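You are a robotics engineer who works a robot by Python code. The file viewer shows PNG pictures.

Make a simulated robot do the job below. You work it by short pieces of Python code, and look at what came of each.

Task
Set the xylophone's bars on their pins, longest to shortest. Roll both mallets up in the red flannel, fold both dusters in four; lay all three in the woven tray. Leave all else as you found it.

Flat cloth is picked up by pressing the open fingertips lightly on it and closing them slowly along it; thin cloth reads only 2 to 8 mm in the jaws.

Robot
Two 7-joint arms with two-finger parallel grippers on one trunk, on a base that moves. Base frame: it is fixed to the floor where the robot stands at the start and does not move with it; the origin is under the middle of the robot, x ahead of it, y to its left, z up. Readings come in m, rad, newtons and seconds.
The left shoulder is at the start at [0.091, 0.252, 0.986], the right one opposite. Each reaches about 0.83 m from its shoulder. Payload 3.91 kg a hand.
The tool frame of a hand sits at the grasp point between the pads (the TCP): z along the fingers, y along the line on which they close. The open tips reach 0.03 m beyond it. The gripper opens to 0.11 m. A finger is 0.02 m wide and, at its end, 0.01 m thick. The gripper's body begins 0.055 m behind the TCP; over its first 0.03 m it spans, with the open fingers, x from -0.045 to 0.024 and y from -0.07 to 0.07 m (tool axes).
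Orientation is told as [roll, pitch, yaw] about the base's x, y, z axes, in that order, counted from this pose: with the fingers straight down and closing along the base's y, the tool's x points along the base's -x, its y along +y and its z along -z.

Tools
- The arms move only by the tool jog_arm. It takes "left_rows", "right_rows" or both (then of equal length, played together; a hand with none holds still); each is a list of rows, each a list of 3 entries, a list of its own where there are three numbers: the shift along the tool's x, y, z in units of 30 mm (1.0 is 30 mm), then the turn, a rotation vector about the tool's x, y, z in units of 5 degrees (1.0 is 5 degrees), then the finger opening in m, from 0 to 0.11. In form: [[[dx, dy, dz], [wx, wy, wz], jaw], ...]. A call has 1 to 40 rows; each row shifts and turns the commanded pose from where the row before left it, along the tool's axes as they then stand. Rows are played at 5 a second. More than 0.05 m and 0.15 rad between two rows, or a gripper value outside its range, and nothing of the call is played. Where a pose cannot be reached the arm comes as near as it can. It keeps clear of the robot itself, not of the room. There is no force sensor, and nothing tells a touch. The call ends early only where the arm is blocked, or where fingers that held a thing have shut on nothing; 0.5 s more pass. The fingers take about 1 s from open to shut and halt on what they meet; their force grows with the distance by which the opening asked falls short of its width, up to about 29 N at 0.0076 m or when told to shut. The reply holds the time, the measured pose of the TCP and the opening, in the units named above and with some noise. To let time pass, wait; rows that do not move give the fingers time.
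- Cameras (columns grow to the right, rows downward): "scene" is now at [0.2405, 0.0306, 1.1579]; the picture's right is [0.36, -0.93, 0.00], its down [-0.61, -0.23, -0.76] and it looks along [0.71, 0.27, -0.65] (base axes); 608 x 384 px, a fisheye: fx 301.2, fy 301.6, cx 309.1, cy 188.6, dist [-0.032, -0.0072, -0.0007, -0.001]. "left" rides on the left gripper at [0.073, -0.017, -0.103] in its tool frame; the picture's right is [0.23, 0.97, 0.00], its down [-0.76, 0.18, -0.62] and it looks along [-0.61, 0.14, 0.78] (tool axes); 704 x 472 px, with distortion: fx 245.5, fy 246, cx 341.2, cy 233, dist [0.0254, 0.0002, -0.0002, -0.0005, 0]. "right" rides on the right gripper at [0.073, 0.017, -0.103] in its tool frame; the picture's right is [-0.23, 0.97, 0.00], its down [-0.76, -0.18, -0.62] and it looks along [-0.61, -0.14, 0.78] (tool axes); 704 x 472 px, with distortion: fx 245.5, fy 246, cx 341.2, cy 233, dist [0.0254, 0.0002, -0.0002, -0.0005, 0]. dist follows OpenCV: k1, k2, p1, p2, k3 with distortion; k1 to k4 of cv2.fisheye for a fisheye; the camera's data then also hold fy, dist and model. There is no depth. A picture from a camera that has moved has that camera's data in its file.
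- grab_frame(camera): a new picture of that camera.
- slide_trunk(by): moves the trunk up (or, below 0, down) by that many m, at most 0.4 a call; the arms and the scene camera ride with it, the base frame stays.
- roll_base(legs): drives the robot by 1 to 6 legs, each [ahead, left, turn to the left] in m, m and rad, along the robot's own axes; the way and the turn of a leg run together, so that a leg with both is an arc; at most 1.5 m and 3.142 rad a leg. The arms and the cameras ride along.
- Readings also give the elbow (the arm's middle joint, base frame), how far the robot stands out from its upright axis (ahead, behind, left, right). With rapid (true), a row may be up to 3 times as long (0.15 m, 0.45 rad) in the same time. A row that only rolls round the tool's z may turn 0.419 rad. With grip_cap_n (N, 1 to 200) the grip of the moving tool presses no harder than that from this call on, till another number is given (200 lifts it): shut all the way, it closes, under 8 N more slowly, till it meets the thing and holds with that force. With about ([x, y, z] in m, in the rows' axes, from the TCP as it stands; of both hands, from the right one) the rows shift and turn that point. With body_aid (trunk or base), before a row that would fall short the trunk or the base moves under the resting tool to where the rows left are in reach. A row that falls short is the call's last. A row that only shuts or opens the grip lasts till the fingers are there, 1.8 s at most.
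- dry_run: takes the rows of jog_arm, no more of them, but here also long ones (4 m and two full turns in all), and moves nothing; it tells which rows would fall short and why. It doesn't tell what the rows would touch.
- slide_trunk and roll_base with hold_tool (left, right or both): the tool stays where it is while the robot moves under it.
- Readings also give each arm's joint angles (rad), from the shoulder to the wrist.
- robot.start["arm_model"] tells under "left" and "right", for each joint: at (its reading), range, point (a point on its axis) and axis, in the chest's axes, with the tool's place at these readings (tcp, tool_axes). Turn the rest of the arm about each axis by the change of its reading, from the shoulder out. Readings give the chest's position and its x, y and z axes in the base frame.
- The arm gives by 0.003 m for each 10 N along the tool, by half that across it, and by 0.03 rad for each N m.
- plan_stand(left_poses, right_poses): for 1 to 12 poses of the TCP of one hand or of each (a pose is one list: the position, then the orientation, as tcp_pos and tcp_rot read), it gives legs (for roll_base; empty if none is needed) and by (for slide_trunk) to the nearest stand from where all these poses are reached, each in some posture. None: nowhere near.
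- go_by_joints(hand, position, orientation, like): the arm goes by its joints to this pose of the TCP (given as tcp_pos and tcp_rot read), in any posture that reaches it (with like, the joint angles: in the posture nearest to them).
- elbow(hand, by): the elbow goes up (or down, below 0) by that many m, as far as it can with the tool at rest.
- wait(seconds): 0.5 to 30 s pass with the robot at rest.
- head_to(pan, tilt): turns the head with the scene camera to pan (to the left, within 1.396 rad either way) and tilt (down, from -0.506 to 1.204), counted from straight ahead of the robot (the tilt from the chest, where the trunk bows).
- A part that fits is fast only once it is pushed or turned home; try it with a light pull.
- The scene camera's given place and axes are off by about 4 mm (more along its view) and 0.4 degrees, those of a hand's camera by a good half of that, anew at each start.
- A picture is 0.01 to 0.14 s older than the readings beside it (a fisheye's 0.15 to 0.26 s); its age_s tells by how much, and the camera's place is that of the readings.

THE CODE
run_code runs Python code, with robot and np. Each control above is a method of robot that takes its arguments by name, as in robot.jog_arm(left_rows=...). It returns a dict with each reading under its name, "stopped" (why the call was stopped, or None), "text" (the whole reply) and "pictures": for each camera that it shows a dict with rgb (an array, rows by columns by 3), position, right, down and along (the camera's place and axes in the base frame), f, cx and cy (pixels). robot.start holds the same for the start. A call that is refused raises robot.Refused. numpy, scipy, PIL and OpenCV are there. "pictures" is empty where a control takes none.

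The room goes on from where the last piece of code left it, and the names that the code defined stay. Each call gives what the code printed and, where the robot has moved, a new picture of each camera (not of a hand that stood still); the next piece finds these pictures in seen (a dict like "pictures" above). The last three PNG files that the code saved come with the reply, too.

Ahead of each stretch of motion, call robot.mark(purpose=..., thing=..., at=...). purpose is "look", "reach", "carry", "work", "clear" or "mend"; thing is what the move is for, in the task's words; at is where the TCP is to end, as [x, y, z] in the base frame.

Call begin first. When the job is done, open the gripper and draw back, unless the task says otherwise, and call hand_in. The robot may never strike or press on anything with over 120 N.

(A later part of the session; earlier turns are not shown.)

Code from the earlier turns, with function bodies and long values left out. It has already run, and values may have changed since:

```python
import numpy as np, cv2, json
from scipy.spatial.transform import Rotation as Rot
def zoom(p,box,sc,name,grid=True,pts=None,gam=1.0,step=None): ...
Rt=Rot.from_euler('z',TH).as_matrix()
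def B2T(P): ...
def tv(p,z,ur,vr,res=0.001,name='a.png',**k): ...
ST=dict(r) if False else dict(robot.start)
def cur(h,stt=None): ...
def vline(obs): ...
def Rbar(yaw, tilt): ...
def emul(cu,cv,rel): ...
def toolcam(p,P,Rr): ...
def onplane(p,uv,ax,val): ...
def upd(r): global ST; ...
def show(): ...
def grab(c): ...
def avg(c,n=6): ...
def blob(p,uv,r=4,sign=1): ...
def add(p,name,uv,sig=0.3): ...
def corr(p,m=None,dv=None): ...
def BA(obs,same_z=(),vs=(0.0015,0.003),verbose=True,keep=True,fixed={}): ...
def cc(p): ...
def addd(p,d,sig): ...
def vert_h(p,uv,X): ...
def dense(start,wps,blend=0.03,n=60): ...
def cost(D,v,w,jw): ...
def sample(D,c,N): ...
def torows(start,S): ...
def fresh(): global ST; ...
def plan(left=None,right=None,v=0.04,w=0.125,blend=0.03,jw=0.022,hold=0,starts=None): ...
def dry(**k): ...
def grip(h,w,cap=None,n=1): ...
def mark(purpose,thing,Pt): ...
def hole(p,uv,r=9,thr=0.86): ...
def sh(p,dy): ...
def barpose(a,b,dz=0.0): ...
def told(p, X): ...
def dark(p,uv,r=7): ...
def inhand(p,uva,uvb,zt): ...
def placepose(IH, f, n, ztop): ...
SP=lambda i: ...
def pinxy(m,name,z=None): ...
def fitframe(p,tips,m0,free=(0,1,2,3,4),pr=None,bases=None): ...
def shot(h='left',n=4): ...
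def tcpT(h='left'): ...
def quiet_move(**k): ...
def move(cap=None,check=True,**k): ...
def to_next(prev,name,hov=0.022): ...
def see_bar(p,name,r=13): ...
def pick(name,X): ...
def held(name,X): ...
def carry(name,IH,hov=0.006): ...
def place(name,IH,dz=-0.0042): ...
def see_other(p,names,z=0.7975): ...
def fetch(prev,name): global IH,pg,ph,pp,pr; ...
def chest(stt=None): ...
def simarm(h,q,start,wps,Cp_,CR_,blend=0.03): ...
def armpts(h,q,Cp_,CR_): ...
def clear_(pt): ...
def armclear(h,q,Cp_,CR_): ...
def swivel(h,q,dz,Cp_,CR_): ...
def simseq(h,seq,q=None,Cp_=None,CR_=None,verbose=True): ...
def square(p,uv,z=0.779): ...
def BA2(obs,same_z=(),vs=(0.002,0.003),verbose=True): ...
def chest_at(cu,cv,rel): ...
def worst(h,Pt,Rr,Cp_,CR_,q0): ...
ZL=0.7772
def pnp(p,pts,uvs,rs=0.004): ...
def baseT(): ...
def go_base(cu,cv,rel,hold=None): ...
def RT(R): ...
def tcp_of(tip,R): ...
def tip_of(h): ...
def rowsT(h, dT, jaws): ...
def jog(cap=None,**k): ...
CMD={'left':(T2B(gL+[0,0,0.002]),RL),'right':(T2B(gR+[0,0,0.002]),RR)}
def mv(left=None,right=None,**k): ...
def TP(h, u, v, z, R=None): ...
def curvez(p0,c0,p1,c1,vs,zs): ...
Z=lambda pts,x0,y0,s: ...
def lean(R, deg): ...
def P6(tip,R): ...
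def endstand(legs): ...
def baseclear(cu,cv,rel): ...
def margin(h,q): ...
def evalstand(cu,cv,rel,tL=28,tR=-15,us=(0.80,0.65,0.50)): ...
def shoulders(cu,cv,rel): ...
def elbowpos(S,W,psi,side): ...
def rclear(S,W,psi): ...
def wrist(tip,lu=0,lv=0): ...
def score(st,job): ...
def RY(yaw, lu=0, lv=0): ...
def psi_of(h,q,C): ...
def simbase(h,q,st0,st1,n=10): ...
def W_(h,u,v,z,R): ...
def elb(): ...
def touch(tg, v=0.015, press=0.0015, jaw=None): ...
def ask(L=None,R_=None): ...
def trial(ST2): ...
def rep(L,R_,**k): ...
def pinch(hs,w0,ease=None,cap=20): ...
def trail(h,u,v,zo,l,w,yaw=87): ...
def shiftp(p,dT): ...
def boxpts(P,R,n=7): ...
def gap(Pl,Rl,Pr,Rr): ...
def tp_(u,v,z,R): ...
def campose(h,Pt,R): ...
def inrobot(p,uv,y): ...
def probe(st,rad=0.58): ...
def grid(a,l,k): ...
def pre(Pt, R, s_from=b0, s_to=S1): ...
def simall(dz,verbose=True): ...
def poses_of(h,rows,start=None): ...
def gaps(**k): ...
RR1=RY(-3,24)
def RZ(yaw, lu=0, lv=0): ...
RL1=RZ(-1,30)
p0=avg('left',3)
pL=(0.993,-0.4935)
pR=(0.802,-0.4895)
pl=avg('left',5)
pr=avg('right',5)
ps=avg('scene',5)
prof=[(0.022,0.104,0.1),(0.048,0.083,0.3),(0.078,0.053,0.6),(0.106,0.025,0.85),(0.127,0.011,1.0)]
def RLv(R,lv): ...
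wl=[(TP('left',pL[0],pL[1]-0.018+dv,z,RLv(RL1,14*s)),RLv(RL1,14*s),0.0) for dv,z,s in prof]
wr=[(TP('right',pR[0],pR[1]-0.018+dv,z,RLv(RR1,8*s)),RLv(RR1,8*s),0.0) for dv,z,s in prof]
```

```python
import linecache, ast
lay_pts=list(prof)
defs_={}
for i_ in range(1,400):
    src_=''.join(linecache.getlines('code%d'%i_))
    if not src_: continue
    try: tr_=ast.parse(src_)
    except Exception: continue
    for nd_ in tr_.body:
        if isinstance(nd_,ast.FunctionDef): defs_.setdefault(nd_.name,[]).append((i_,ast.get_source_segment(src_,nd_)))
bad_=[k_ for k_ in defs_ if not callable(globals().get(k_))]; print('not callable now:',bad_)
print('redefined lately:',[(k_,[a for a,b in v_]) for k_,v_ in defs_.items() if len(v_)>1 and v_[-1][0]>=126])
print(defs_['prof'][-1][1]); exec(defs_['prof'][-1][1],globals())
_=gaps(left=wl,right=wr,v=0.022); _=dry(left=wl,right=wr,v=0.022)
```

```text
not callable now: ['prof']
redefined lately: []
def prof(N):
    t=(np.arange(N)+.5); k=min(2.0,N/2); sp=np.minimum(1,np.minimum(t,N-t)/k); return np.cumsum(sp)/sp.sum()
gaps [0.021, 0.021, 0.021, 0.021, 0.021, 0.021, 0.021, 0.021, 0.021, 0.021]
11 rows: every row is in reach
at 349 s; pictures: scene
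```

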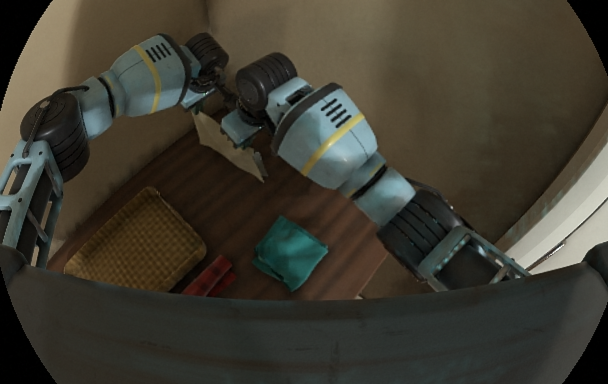

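```python
wl=[(TP('left',pL[0],pL[1]-0.018+dv,z,RLv(RL1,9*s)),RLv(RL1,9*s),0.0) for dv,z,s in lay_pts]
mark('work','beige duster',wl[-1][0])
r=mv(left=wl,right=wr,v=0.02)
show(); elb()
pl=avg('left',5); pr=avg('right',5); ps=avg('scene',5)
_=tv(pr,0.776,(0.72,1.05),(-0.60,-0.30),res=0.0004,name='a.png')
_=tv(pl,ZL+0.002,(0.86,1.08),(-0.60,-0.30),res=0.0004,name='b.png',gam=0.6)
_=zoom(pr,(100,40,500,280),2.5,'c.png',gam=0.7)
```

```text
left T [ 0.9777 -0.3802  0.817 ] rpy [-10.4 -29.6   4.3] w 0.0022 q [1.747, 0.747, -1.915, 1.491, -2.313, 1.073, -1.138] el [ 0.8823 -0.0813  1.1262]
right T [ 0.7899 -0.3774  0.812 ] rpy [ -7.3 -24.5   0.3] w 0.0022 q [1.192, -0.286, -1.239, 1.105, 0.412, -1.299, 0.396] el [ 0.4157 -0.4397  0.9819]
base [ 0.3342 -0.1387] -0.877 chest [0.3864, -0.0498, 1.1942] t 351.4
psi 42 clear 0.069
at 351 s; pictures: scene, right, left, a.png, b.png, c.png
```

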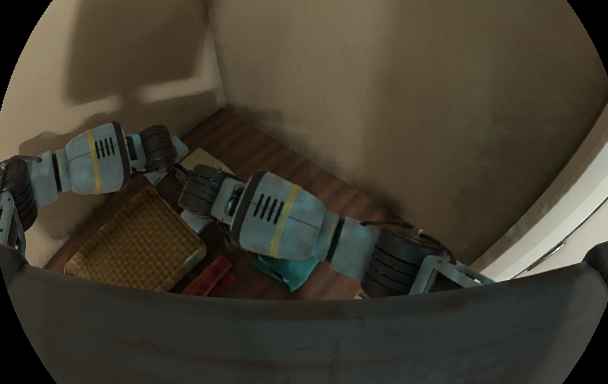

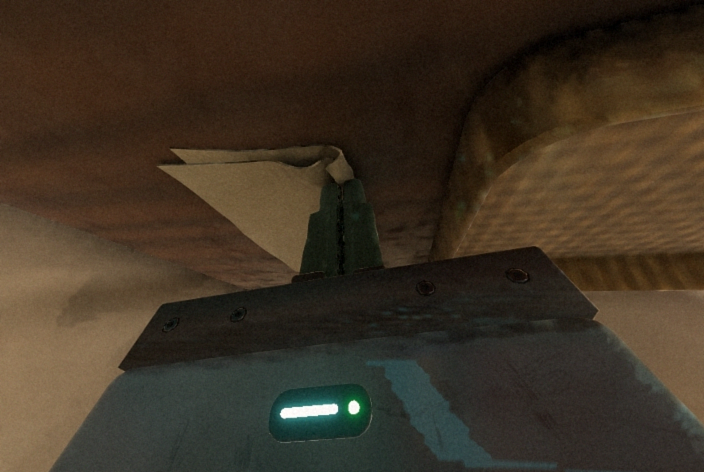

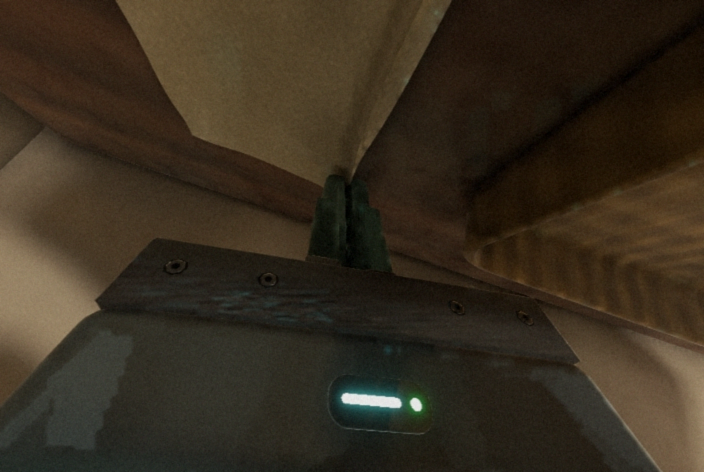

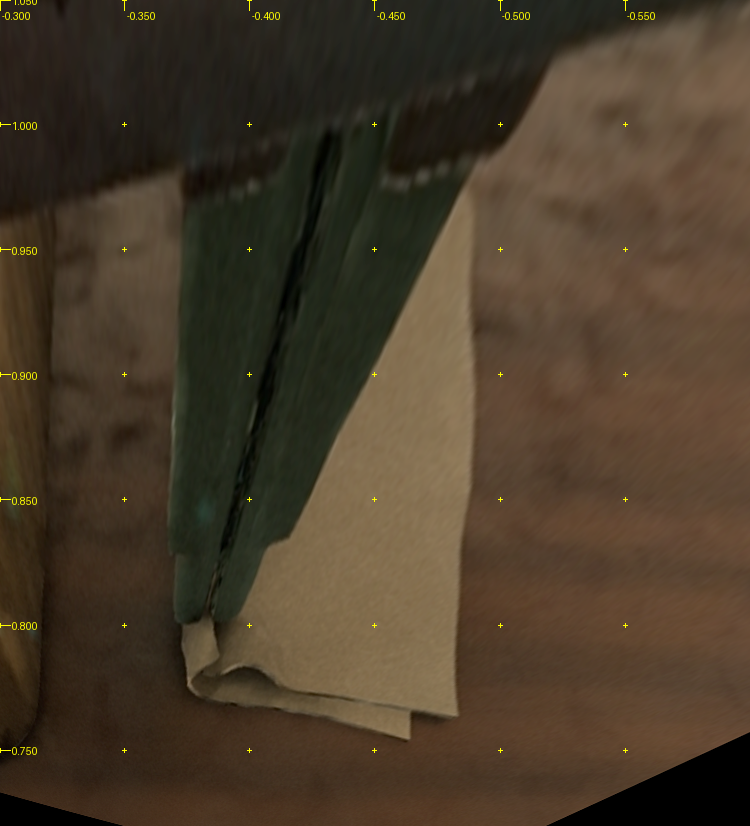

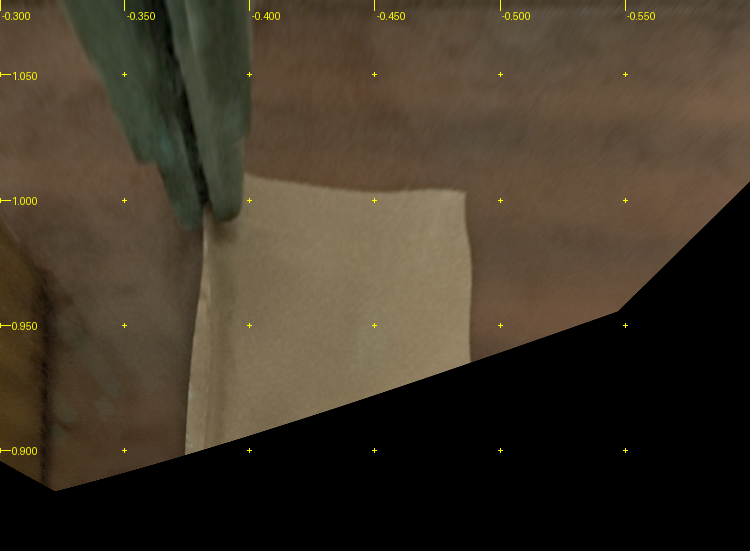

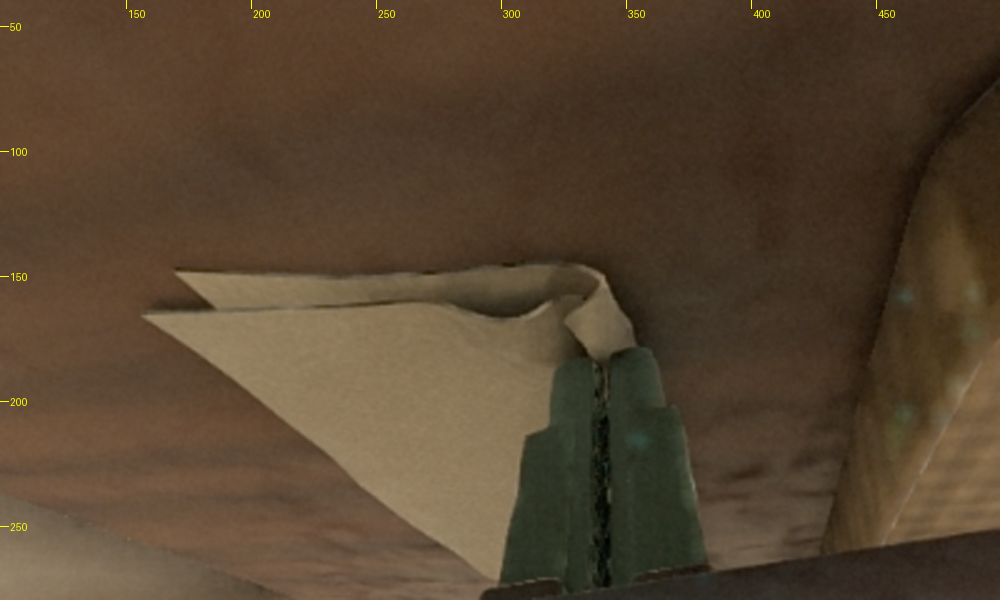

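```python
Rl_=wl[-1][1]; Rr_=wr[-1][1]; vL=pL[1]-0.018+0.127; vR=pR[1]-0.018+0.127
wl=[(TP('left',pL[0],vL+0.013,0.013,Rl_),Rl_,0.024),(TP('left',pL[0],vL+0.022,0.018,Rl_),Rl_,0.026),(TP('left',pL[0]-0.01,vL+0.018,0.055,Rl_),Rl_,0.03)]
wr=[(TP('right',pR[0],vR+0.013,0.012,Rr_),Rr_,0.024),(TP('right',pR[0],vR+0.022,0.017,Rr_),Rr_,0.026),(TP('right',pR[0]-0.005,vR+0.012,0.055,Rr_),Rr_,0.03)]
mark('clear','beige duster',wl[-1][0])
r=mv(left=wl,right=wr,v=0.025,jw=0.012,blend=0.006)
show(); elb()
pl=avg('left',5); pr=avg('right',5); ps=avg('scene',5)
_=tv(pr,0.776,(0.72,1.05),(-0.60,-0.30),res=0.0004,name='a.png')
_=tv(pl,ZL+0.002,(0.86,1.08),(-0.60,-0.30),res=0.0004,name='b.png',gam=0.6)
_=zoom(pr,(100,40,500,280),2.5,'c.png',gam=0.7)
```

```text
left T [ 0.968  -0.3623  0.8607] rpy [-10.5 -29.7   4.3] w 0.031 q [1.826, 0.841, -1.901, 1.662, -2.293, 1.166, -1.136] el [ 0.8898 -0.0535  1.148 ]
right T [ 0.7851 -0.3645  0.8561] rpy [ -7.6 -24.2   0.2] w 0.031 q [1.269, -0.272, -1.272, 1.227, 0.482, -1.414, 0.475] el [ 0.4227 -0.4543  0.998 ]
base [ 0.3342 -0.1387] -0.877 chest [0.3866, -0.0497, 1.1939] t 353.2
psi 47 clear 0.061
at 353 s; pictures: scene, right, left, a.png, b.png, c.png
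```

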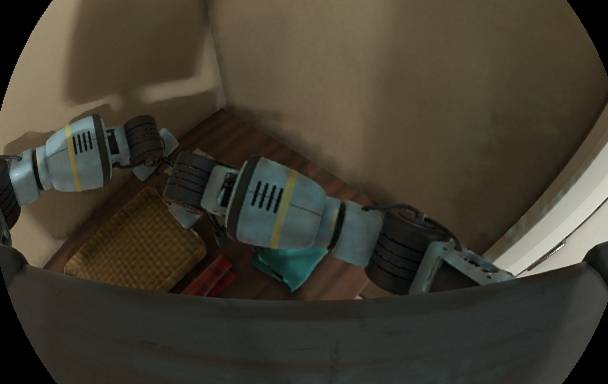

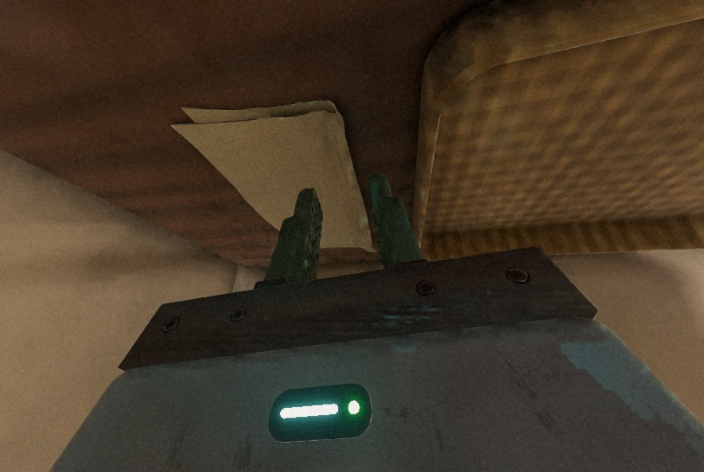

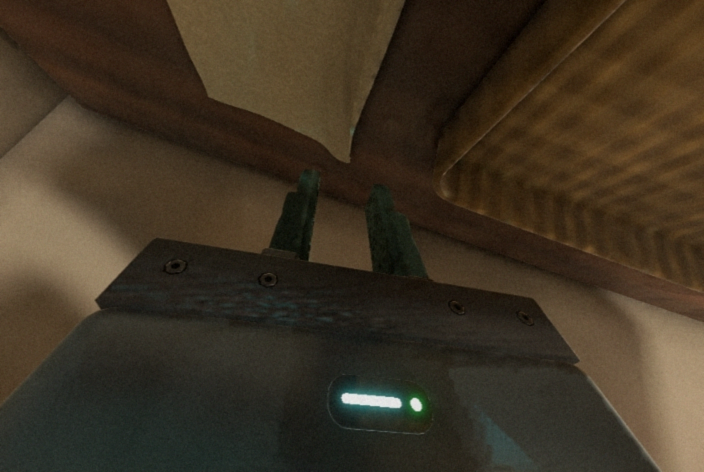

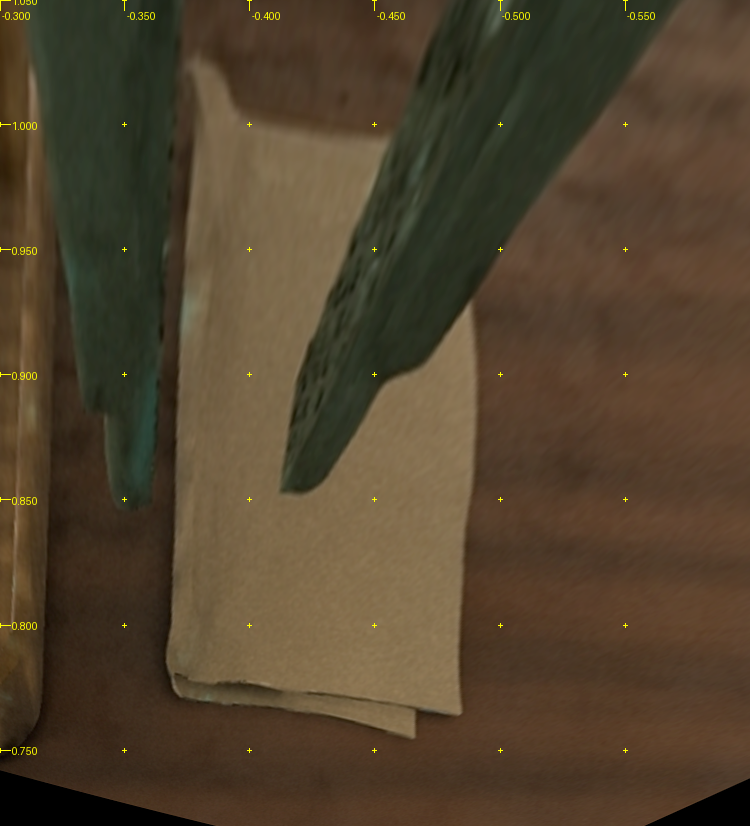

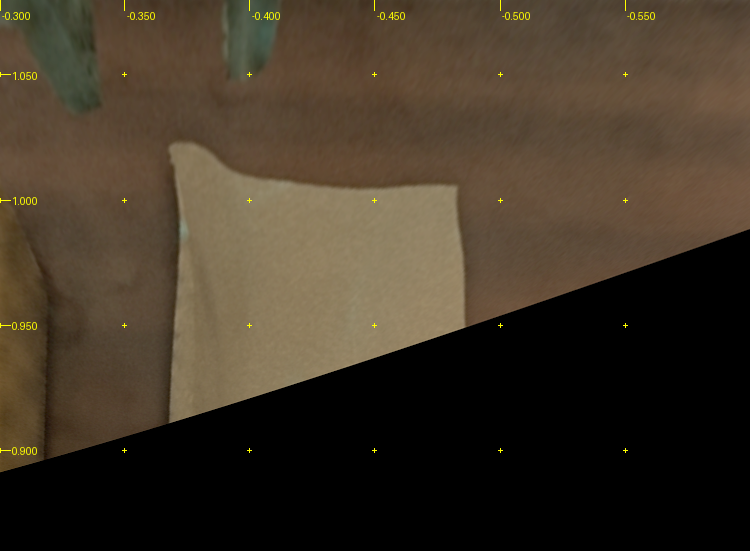

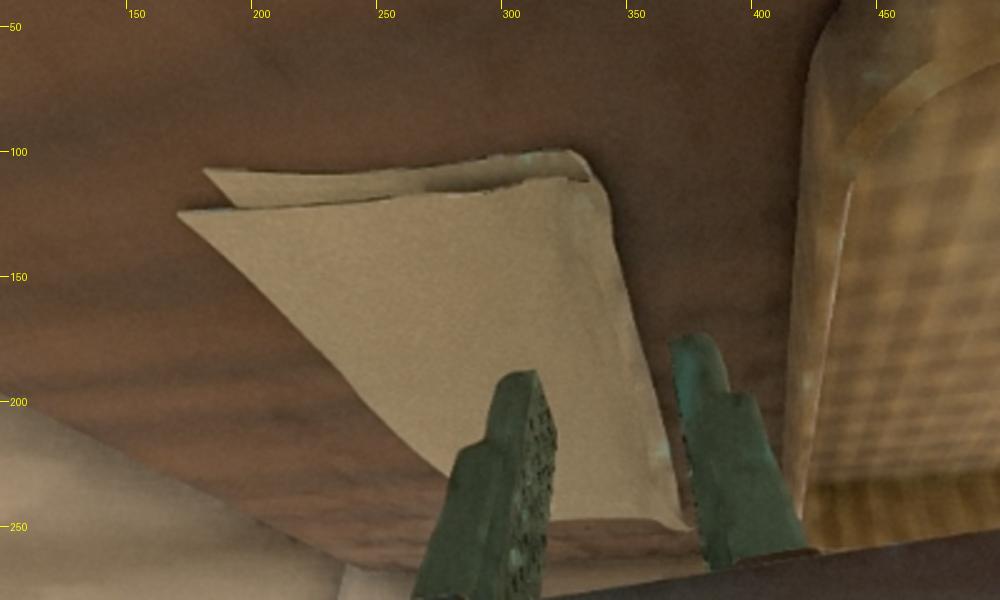

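```python
S1=baseT(); S2=(0.405,-0.085,-0.42); C2=chest_at(*S2); print([s.round(3) for s in shoulders(*S2)],baseclear(*S2))
ql=simbase('left',np.array(ST['left_joint angles']),S1,S2); qr=simbase('right',np.array(ST['right_joint angles']),S1,S2)
R2l=RY(90,0,30); R2r=RY(90,0,-9)
SL=[W_('left',0.94,-0.35,0.08,RY(50,12,22)),W_('left',0.888,-0.393,0.005,R2l),W_('left',0.888,-0.393,0.12,RY(90,4,30)),W_('left',0.90,-0.36,0.18,RY(90,10,30)),W_('left',0.97,-0.21,0.18,RY(90,20,30)),W_('left',0.97,-0.21,0.12,RY(90,20,30)),W_('left',0.865,-0.21,0.02,RY(90,20,30))]
SR=[W_('right',0.83,-0.44,0.07,RY(50,14,0)),W_('right',0.886,-0.45,0.0,R2r),W_('right',0.886,-0.45,0.12,RY(90,4,-9)),W_('right',0.898,-0.417,0.18,RY(90,10,-9)),W_('right',0.968,-0.267,0.18,RY(90,20,-9)),W_('right',0.968,-0.267,0.12,RY(90,20,-9)),W_('right',0.863,-0.267,0.02,RY(90,20,-9))]
_=simseq('left',SL,ql,*C2); _=simseq('right',SR,qr,*C2)
print([gap(a[0],a[1],b[0],b[1]) for a,b in zip(SL,SR)])
```

```text
[array([0.552, 0.125, 1.187]), array([ 0.347, -0.335,  1.187])] 0.09394320191233331
l base q [ 1.76 -0.03 -1.83  1.06 -2.19  1.15 -1.36] el [ 0.83 -0.04  1.12] clear 0.140 err 0.000 psi -97
r base q [ 1.06  0.49 -1.07  2.01  0.47 -1.65  0.76] el [ 0.48 -0.54  0.96] clear 0.044 err 0.000 psi 53
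l [ 0.934 -0.339  0.887] q [ 1.65  0.22 -1.52  1.35 -2.07  1.11 -0.61] el [0.86 0.04 1.09] clear 0.141 err 0.000
l [ 0.888 -0.378  0.811] q [ 1.42  0.12 -1.38  1.16 -2.02  0.95 -0.16] el [0.82 0.01 1.02] clear 0.141 err 0.000
l [ 0.886 -0.378  0.926] q [ 1.57  0.18 -1.34  1.41 -2.04  1.14  0.05] el [0.85 0.02 1.07] clear 0.147 err 0.000
l [ 0.895 -0.345  0.986] q [ 1.66  0.28 -1.31  1.6  -2.09  1.25  0.18] el [0.87 0.05 1.1 ] clear 0.160 err 0.000
l [ 0.96  -0.196  0.985] q [ 1.61  0.72 -1.29  1.92 -2.17  1.21  0.15] el [0.87 0.2  1.11] clear 0.140 err 0.000
l [ 0.96  -0.196  0.925] q [ 1.51  0.71 -1.34  1.88 -2.28  1.11  0.15] el [0.86 0.2  1.08] clear 0.140 err 0.000
l [ 0.855 -0.196  0.825] q [ 1.26  0.66 -1.46  2.02 -2.69  1.13  0.42] el [0.83 0.2  1.01] clear 0.140 err 0.000
r [ 0.823 -0.44   0.873] q [ 1.34  0.59 -1.13  1.73  0.96 -1.5  -0.3 ] el [ 0.51 -0.58  1.03] clear 0.000 err 0.000
r [ 0.886 -0.455  0.803] q [ 1.45  0.3  -1.22  0.98  1.23 -1.43 -1.39] el [ 0.58 -0.52  1.04] clear 0.000 err 0.000
r [ 0.884 -0.455  0.923] q [ 1.56  0.42 -1.15  1.28  1.29 -1.59 -1.22] el [ 0.57 -0.56  1.08] clear 0.027 err 0.000
r [ 0.893 -0.422  0.983] q [ 1.62  0.41 -1.11  1.41  1.28 -1.6  -1.09] el [ 0.58 -0.56  1.1 ] clear 0.025 err 0.000
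r [ 0.958 -0.271  0.982] q [ 1.64  0.08 -1.19  1.29  1.07 -1.44 -0.87] el [ 0.64 -0.47  1.1 ] clear 0.026 err 0.000
r [ 0.958 -0.271  0.922] q [ 1.55  0.08 -1.24  1.25  1.01 -1.34 -0.89] el [ 0.63 -0.46  1.07] clear 0.118 err 0.000
r [ 0.853 -0.271  0.822] q [ 1.32  0.3  -1.35  1.64  0.82 -1.27 -0.69] el [ 0.56 -0.51  1.  ] clear 0.074 err 0.000
[(np.float64(0.03), array([ 0.809, -0.381,  0.957])), (np.float64(0.009), array([ 0.891, -0.425,  0.937])), (np.float64(0.005), array([ 0.844, -0.423,  1.041])), (np.float64(0.004), array([ 0.85 , -0.389,  1.097])), (np.float64(0.001), array([ 0.897, -0.237,  1.087])), (np.float64(0.001), array([ 0.897, -0.237,  1.027])), (np.float64(0.001), array([ 0.792, -0.237,  0.927]))]
at 353 s; pictures: none, as the robot has not moved
```

```python
mark('reach','beige duster',B2T(cur('right')[0]))
r=go_base(*S2,hold='both'); CMD['left']=None; CMD['right']=None
show(); elb()
```

```text
{'legs': [[0.024181305776077033, 0.08625694532255962, 0.457]], 'hold_tool': 'both'} ['stands out: [0.66, 0.28, 0.31, 0.46]']
left T [ 0.9661 -0.3635  0.861 ] rpy [-10.2 -29.8   4.2] w 0.031 q [1.756, -0.035, -1.826, 1.052, -2.189, 1.152, -1.367] el [ 0.8317 -0.0457  1.1169]
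right T [ 0.7829 -0.3661  0.8558] rpy [ -7.6 -24.4   0.6] w 0.031 q [1.056, 0.487, -1.065, 2.019, 0.468, -1.642, 0.744] el [ 0.4786 -0.5408  0.9581]
base [ 0.404  -0.0827] -0.422 chest [0.4423, 0.0345, 1.1938] t 357.8
psi 53 clear 0.045
at 358 s; pictures: scene
```

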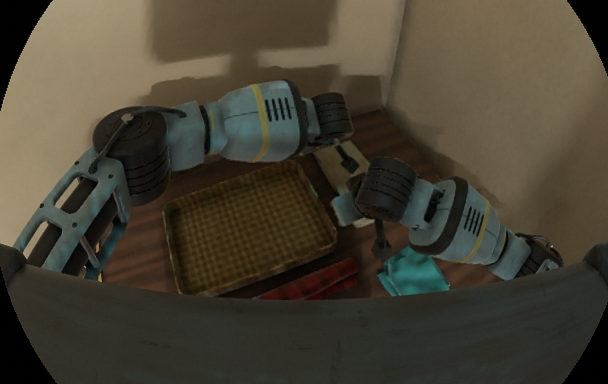

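```python
def RP(lv,lu=0,yaw=90): return Rot.from_euler('z',np.radians(yaw-90)).as_matrix()@lean(RY(90,0,lv),lu)
SL=[W_('left',0.94,-0.35,0.08,RY(50,12,22)),W_('left',0.888,-0.393,0.005,RP(30)),W_('left',0.888,-0.393,0.12,RP(30,3)),W_('left',0.90,-0.36,0.18,RP(30,8)),W_('left',0.97,-0.21,0.18,RP(30,18)),W_('left',0.97,-0.21,0.12,RP(30,18)),W_('left',0.865,-0.21,0.02,RP(30,18))]
SR=[W_('right',0.84,-0.43,0.07,RY(45,12,0)),W_('right',0.886,-0.45,0.0,RP(-9)),W_('right',0.886,-0.45,0.12,RP(-9,3)),W_('right',0.898,-0.417,0.18,RP(-9,8)),W_('right',0.968,-0.267,0.18,RP(-9,18)),W_('right',0.968,-0.267,0.12,RP(-9,18)),W_('right',0.863,-0.267,0.02,RP(-9,18))]
for dz in (-0.04,-0.055):
    q=simseq('right',[dz]); print('psi',psi_of('right',q,chest())); _=simseq('right',SR,q)
print([float(gap(a[0],a[1],b[0],b[1])[0]) for a,b in zip(SL,SR)])
ps=avg('scene',6)
_=tv(ps,0.777+0.045,(0.65,1.10),(-0.42,0.12),res=0.0006,name='a.png')
_=tv(ps,0.777+0.006,(0.65,1.10),(-0.42,0.12),res=0.0006,name='b.png')
```

```text
r elbow q [ 0.88  0.37 -0.85  2.02  0.33 -1.73  0.55] el [ 0.46 -0.5   0.92] clear 0.088 err 0.000
psi 38.75188044525864
r [ 0.834 -0.43   0.873] q [ 1.19  0.44 -0.89  1.67  0.81 -1.68 -0.34] el [ 0.52 -0.54  0.99] clear 0.041 err 0.000
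r [ 0.886 -0.455  0.803] q [ 1.36  0.26 -1.02  0.99  1.06 -1.52 -1.43] el [ 0.58 -0.51  1.02] clear 0.041 err 0.000
r [ 0.884 -0.455  0.923] q [ 1.46  0.35 -0.94  1.25  1.13 -1.72 -1.28] el [ 0.58 -0.54  1.05] clear 0.046 err 0.000
r [ 0.894 -0.422  0.983] q [ 1.52  0.33 -0.91  1.37  1.14 -1.76 -1.17] el [ 0.59 -0.54  1.07] clear 0.046 err 0.000
r [ 0.959 -0.272  0.982] q [ 1.55  0.01 -1.01  1.24  0.95 -1.56 -1.01] el [ 0.64 -0.44  1.07] clear 0.049 err 0.000
r [ 0.959 -0.272  0.922] q [ 1.46  0.02 -1.06  1.2   0.9  -1.46 -1.04] el [ 0.63 -0.44  1.05] clear 0.134 err 0.000
r [ 0.854 -0.272  0.822] q [ 1.19  0.25 -1.15  1.61  0.75 -1.4  -0.88] el [ 0.55 -0.49  0.97] clear 0.099 err 0.000
r elbow q [ 0.81  0.31 -0.76  2.02  0.25 -1.75  0.45] el [ 0.46 -0.47  0.9 ] clear 0.095 err 0.000
psi 32.24147966622973
r [ 0.834 -0.43   0.873] q [ 1.13  0.39 -0.8   1.67  0.74 -1.73 -0.39] el [ 0.51 -0.53  0.97] clear 0.056 err 0.000
r [ 0.886 -0.455  0.803] q [ 1.33  0.24 -0.94  0.99  0.99 -1.55 -1.45] el [ 0.58 -0.5   1.01] clear 0.055 err 0.000
r [ 0.884 -0.455  0.923] q [ 1.43  0.32 -0.86  1.25  1.06 -1.76 -1.31] el [ 0.58 -0.53  1.04] clear 0.054 err 0.000
r [ 0.894 -0.422  0.983] q [ 1.48  0.29 -0.83  1.37  1.07 -1.81 -1.2 ] el [ 0.59 -0.53  1.06] clear 0.054 err 0.000
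r [ 0.959 -0.272  0.982] q [ 1.51 -0.01 -0.94  1.24  0.88 -1.61 -1.05] el [ 0.64 -0.44  1.06] clear 0.058 err 0.000
r [ 0.959 -0.272  0.922] q [ 1.43 -0.01 -0.98  1.2   0.83 -1.5  -1.07] el [ 0.63 -0.43  1.04] clear 0.134 err 0.000
r [ 0.854 -0.272  0.822] q [ 1.13  0.22 -1.08  1.61  0.7  -1.44 -0.93] el [ 0.54 -0.47  0.96] clear 0.110 err 0.000
[0.012, 0.009, 0.006, 0.006, 0.006, 0.006, 0.006]
at 358 s; pictures: a.png, b.png
```

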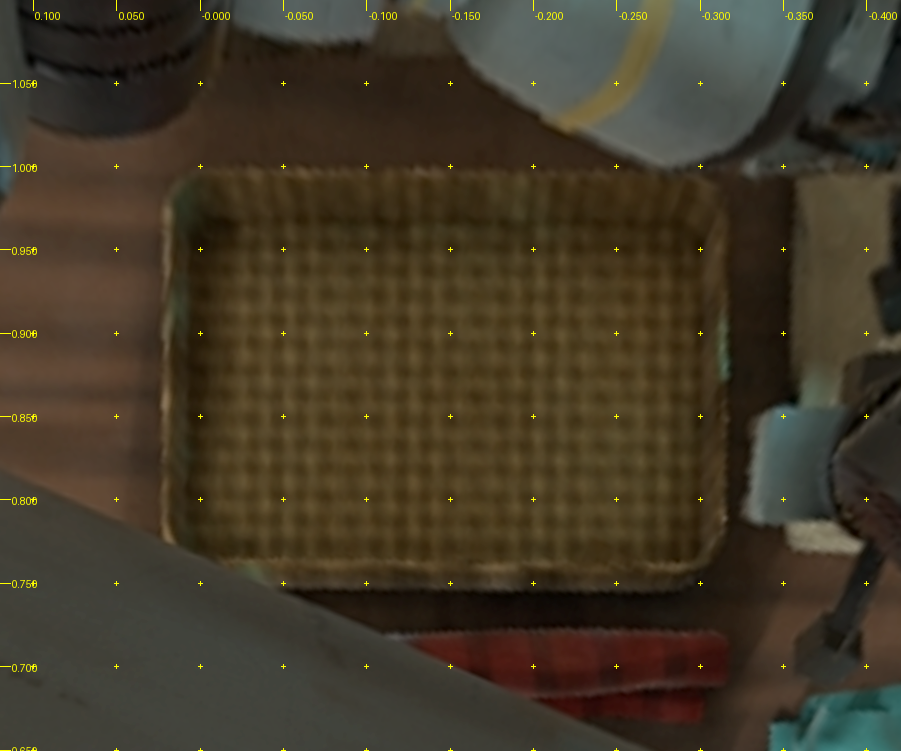

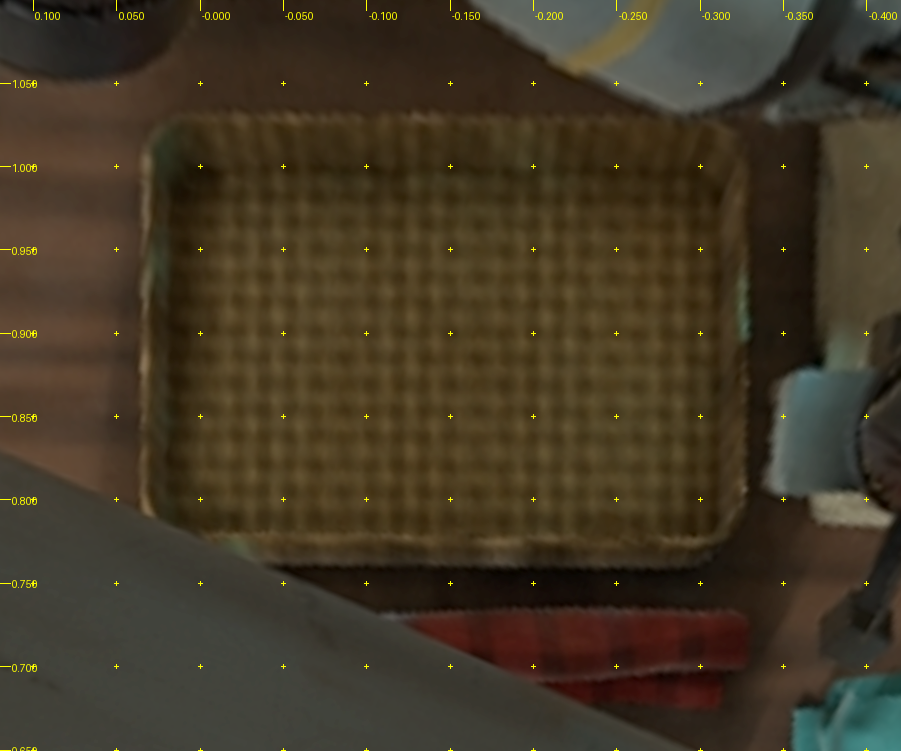

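```python
mark('reach','beige duster',TP('right',0.885,-0.45,0.03,RP(-9)))
r=upd(robot.elbow(hand='right',by=-0.06)); CMD['right']=None; elb(); show()
wl=[(TP('left',0.955,-0.315,0.095,RY(45,16,20)),RY(45,16,20),0.032),(TP('left',0.895,-0.35,0.075,RP(30)),RP(30),0.032),(TP('left',0.888,-0.385,0.035,RP(30)),RP(30),0.032)]
wr=[(TP('right',0.835,-0.43,0.065,RY(45,12,0)),RY(45,12,0),0.032),(TP('right',0.882,-0.455,0.05,RP(-9)),RP(-9),0.032),(TP('right',0.884,-0.452,0.03,RP(-9)),RP(-9),0.032)]
_=gaps(left=wl,right=wr,v=0.04,w=0.14); _=dry(left=wl,right=wr,v=0.04,w=0.14); _=simseq('right',[(x[0],x[1]) for x in wr])
```

```text
psi 31 clear 0.097
left T [ 0.9662 -0.3634  0.8616] rpy [-10.2 -29.8   4.3] w 0.031 q [1.756, -0.035, -1.826, 1.051, -2.189, 1.152, -1.367] el [ 0.8316 -0.0457  1.118 ]
right T [ 0.7828 -0.3657  0.8558] rpy [ -7.5 -24.4   0.6] w 0.031 q [0.787, 0.29, -0.737, 2.018, 0.237, -1.759, 0.422] el [ 0.4533 -0.4669  0.8989]
base [ 0.404  -0.0827] -0.422 chest [0.4419, 0.0347, 1.1941] t 358.8
gaps [0.015, 0.015, 0.013, 0.014, 0.019, 0.025, 0.029, 0.033, 0.037, 0.039, 0.041, 0.042, 0.044, 0.04, 0.024, 0.018]
16 rows: every row is in reach
r [ 0.829 -0.43   0.868] q [ 1.1   0.39 -0.78  1.68  0.72 -1.73 -0.4 ] el [ 0.51 -0.53  0.97] clear 0.059 err 0.000
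r [ 0.882 -0.46   0.853] q [ 1.36  0.28 -0.89  1.11  1.   -1.67 -1.4 ] el [ 0.57 -0.52  1.02] clear 0.055 err 0.000
r [ 0.884 -0.457  0.833] q [ 1.34  0.26 -0.9   1.06  0.99 -1.63 -1.42] el [ 0.58 -0.51  1.02] clear 0.070 err 0.000
at 359 s; pictures: scene
```

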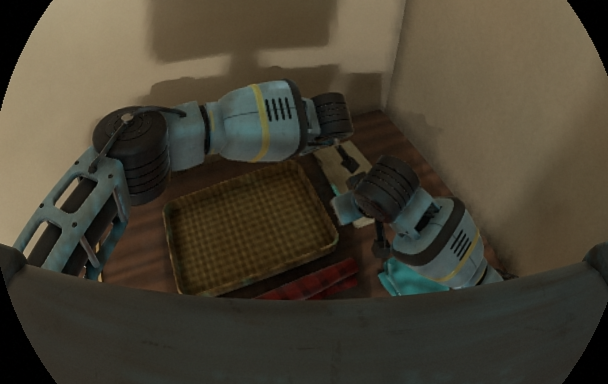

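```python
mark('reach','beige duster',wr[-1][0])
r=mv(left=wl,right=wr,v=0.04,w=0.14)
show(); elb()
pl=avg('left',5); pr=avg('right',5)
_=tv(pr,0.776,(0.73,1.05),(-0.56,-0.30),res=0.0004,name='a.png')
_=tv(pl,ZL+0.002,(0.73,1.05),(-0.56,-0.30),res=0.0004,name='b.png',gam=0.6)
```

```text
left T [ 0.888  -0.3701  0.8407] rpy [-0.1 30.1 89.8] w 0.031 q [1.449, 0.168, -1.37, 1.264, -2.012, 1.0, -0.11] el [0.8332 0.0271 1.034 ]
right T [ 0.8836 -0.4569  0.8341] rpy [ 0.  -8.9 89.9] w 0.031 q [1.34, 0.264, -0.897, 1.065, 0.984, -1.63, -1.414] el [ 0.5761 -0.509   1.016 ]
base [ 0.404  -0.0827] -0.421 chest [0.4421, 0.0345, 1.194] t 362.4
psi 50 clear 0.076
at 362 s; pictures: scene, right, left, a.png, b.png
```

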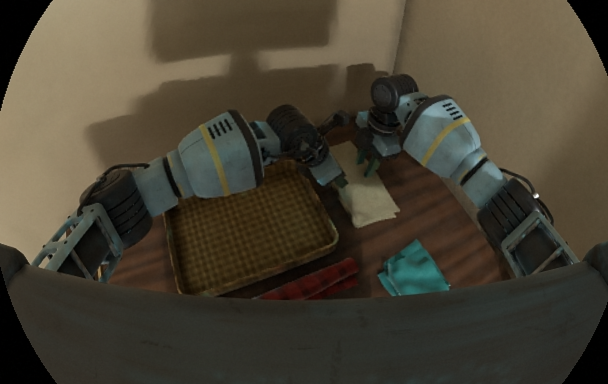

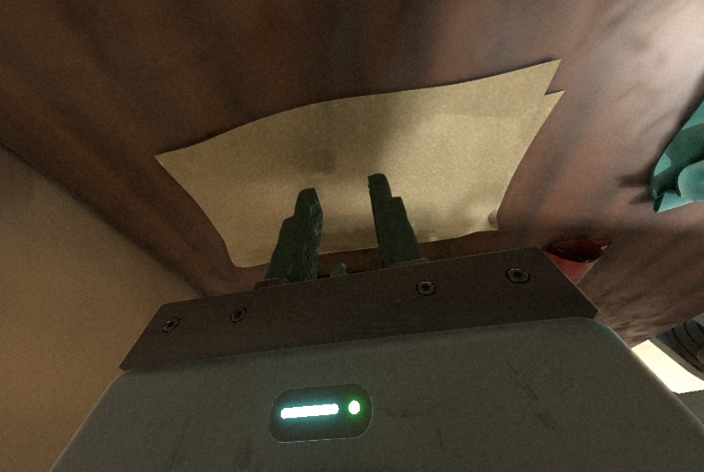

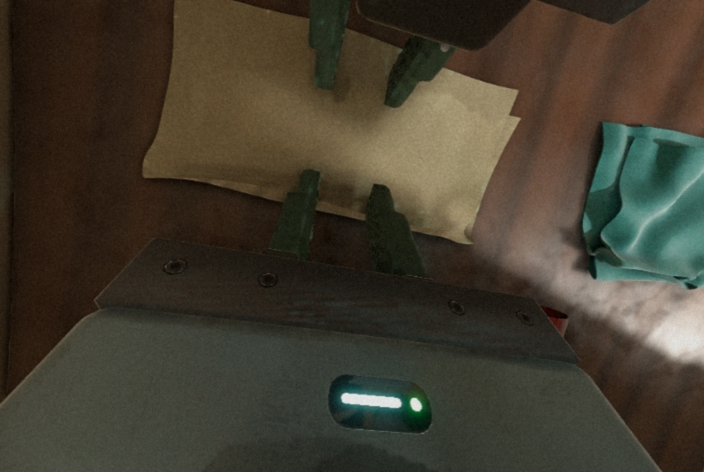

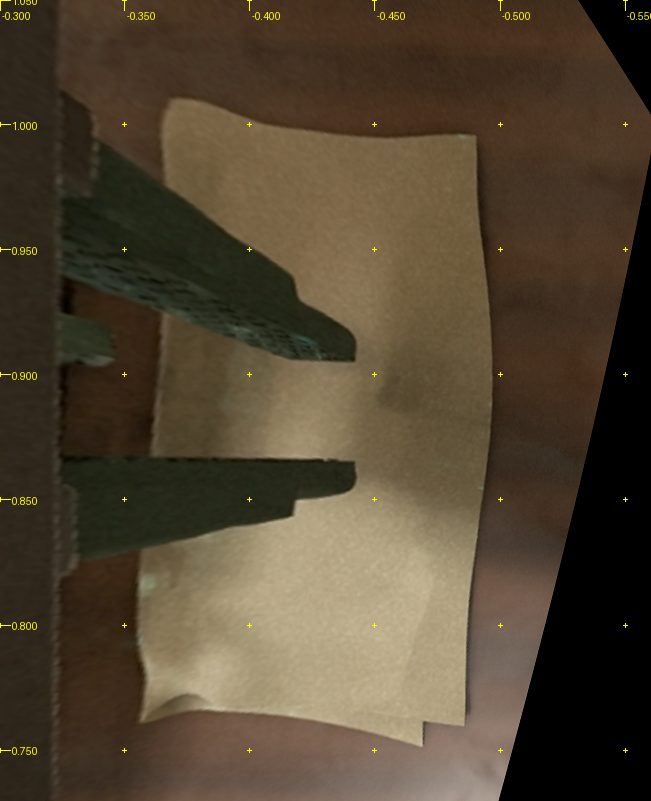

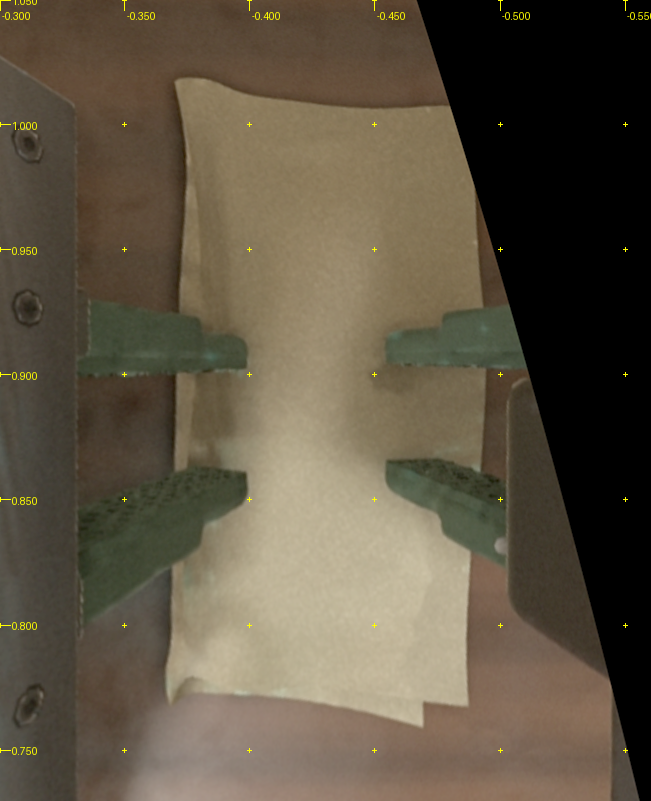

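```python
pL=(0.892,-0.392); pR=(0.8805,-0.453); RL2=RP(30); RR2=RP(-9)
wl=[(TP('left',*pL,0.012,RL2),RL2,0.037)]; wr=[(TP('right',*pR,0.009,RR2),RR2,0.037)]
_=gaps(left=wl,right=wr,v=0.025)
mark('reach','beige duster',TP('right',*pR,-0.001,RR2))
r=mv(left=wl,right=wr,v=0.025)
print('free',{h:round(1000*(cur(h)[0][2]-CMD[h][0][2]),1) for h in('left','right')})
zL,zR=0.002,-0.0015
lag=touch({'left':(*pL,zL,RL2),'right':(*pR,zR,RR2)})
show(); print([(Rt.T@cur(h)[1])[2,1].round(4) for h in('left','right')])
pl=avg('left',5); pr=avg('right',5)
_=tv(pr,0.775,(0.73,1.05),(-0.56,-0.30),res=0.0004,name='a.png')
_=tv(pl,ZL+0.001,(0.73,1.05),(-0.56,-0.30),res=0.0004,name='b.png',gam=0.6)
```

```text
gaps [0.014, 0.011]
free {'left': np.float64(-0.8), 'right': np.float64(0.5)}
lag {'left': np.float64(1.4), 'right': np.float64(2.4)}
left T [ 0.8916 -0.3776  0.8095] rpy [-0.1 30.3 89.9] w 0.0371 q [1.414, 0.119, -1.379, 1.143, -2.009, 0.937, -0.18] el [0.8221 0.0146 1.0231]
right T [ 0.8805 -0.4583  0.8044] rpy [ 0.2 -8.8 89.9] w 0.0368 q [1.309, 0.251, -0.908, 1.011, 0.965, -1.573, -1.449] el [ 0.573  -0.503   1.0071]
base [ 0.404  -0.0827] -0.421 chest [0.4416, 0.0346, 1.1942] t 364.7
[np.float64(-0.0009), np.float64(0.003)]
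at 365 s; pictures: scene, right, left, a.png, b.png
```

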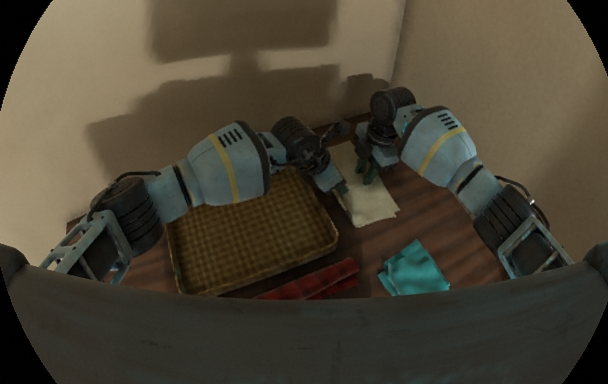

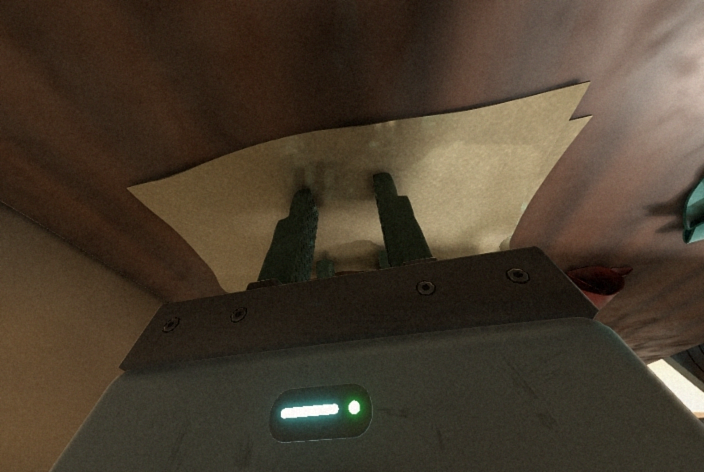

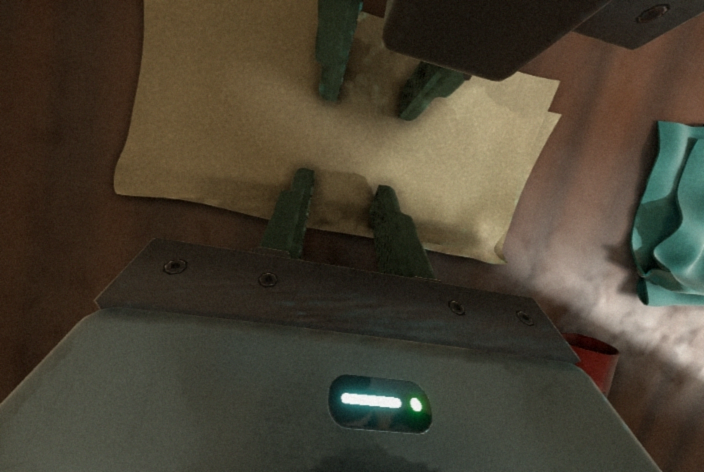

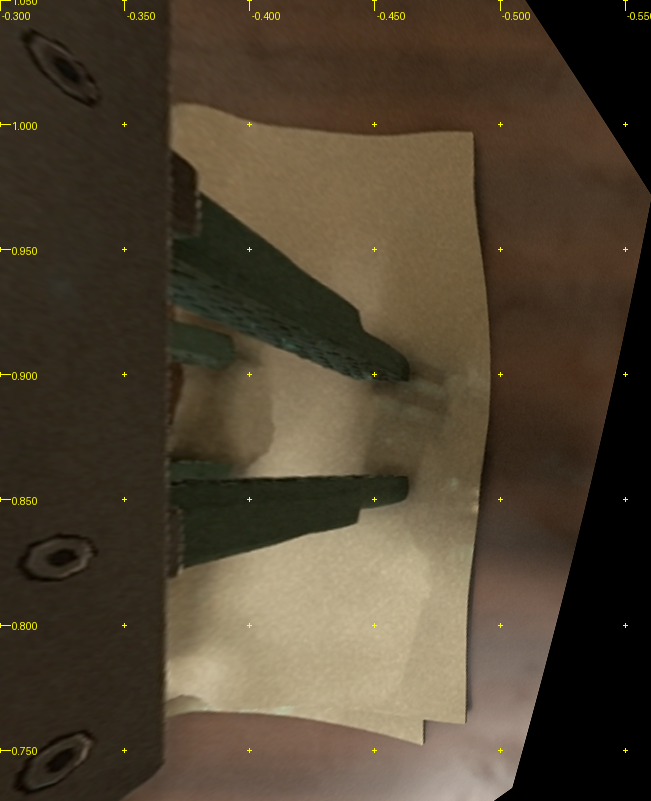

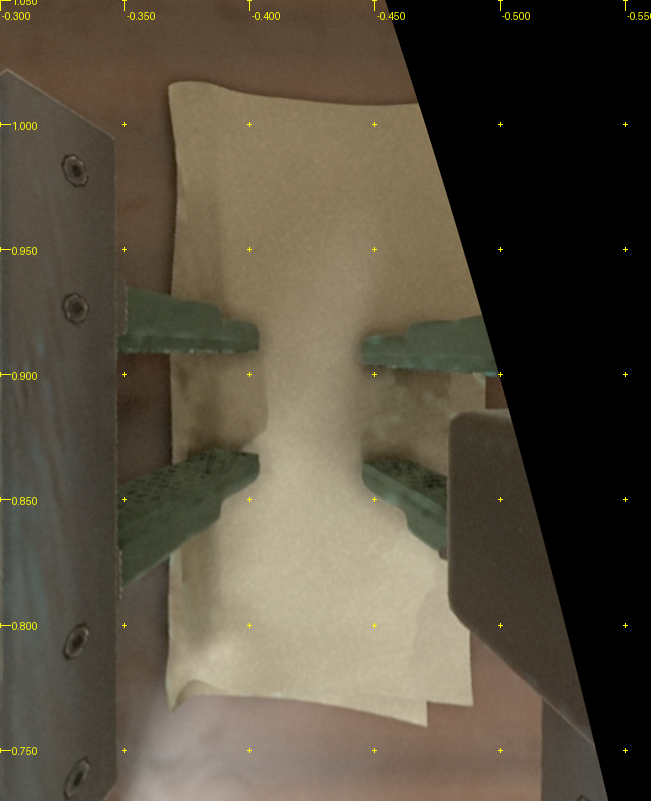

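```python
mark('work','beige duster',TP('right',*pR,zR,RR2))
w=pinch(['left','right'],0.036)
show()
pl=avg('left',5); pr=avg('right',5)
_=zoom(pr,(120,60,600,290),2.5,'a.png',gam=0.7)
_=tv(pl,ZL+0.001,(0.73,1.05),(-0.56,-0.30),res=0.0004,name='b.png',gam=0.6)
_=zoom(pr,(280,100,400,220),8,'c.png',gam=0.7)
```

```text
widths {'left': 0.0032, 'right': 0.0022}
left T [ 0.8918 -0.3784  0.8096] rpy [-0.1 30.3 89.7] w 0.0032 q [1.414, 0.115, -1.379, 1.14, -2.007, 0.939, -0.185] el [0.8219 0.0136 1.023 ]
right T [ 0.8803 -0.4577  0.8043] rpy [-0.5 -9.1 90.3] w 0.0022 q [1.304, 0.257, -0.904, 1.025, 0.967, -1.566, -1.45] el [ 0.5715 -0.5044  1.0059]
base [ 0.404  -0.0827] -0.421 chest [0.4417, 0.0343, 1.1941] t 368.8
at 369 s; pictures: scene, right, left, a.png, b.png, c.png
```

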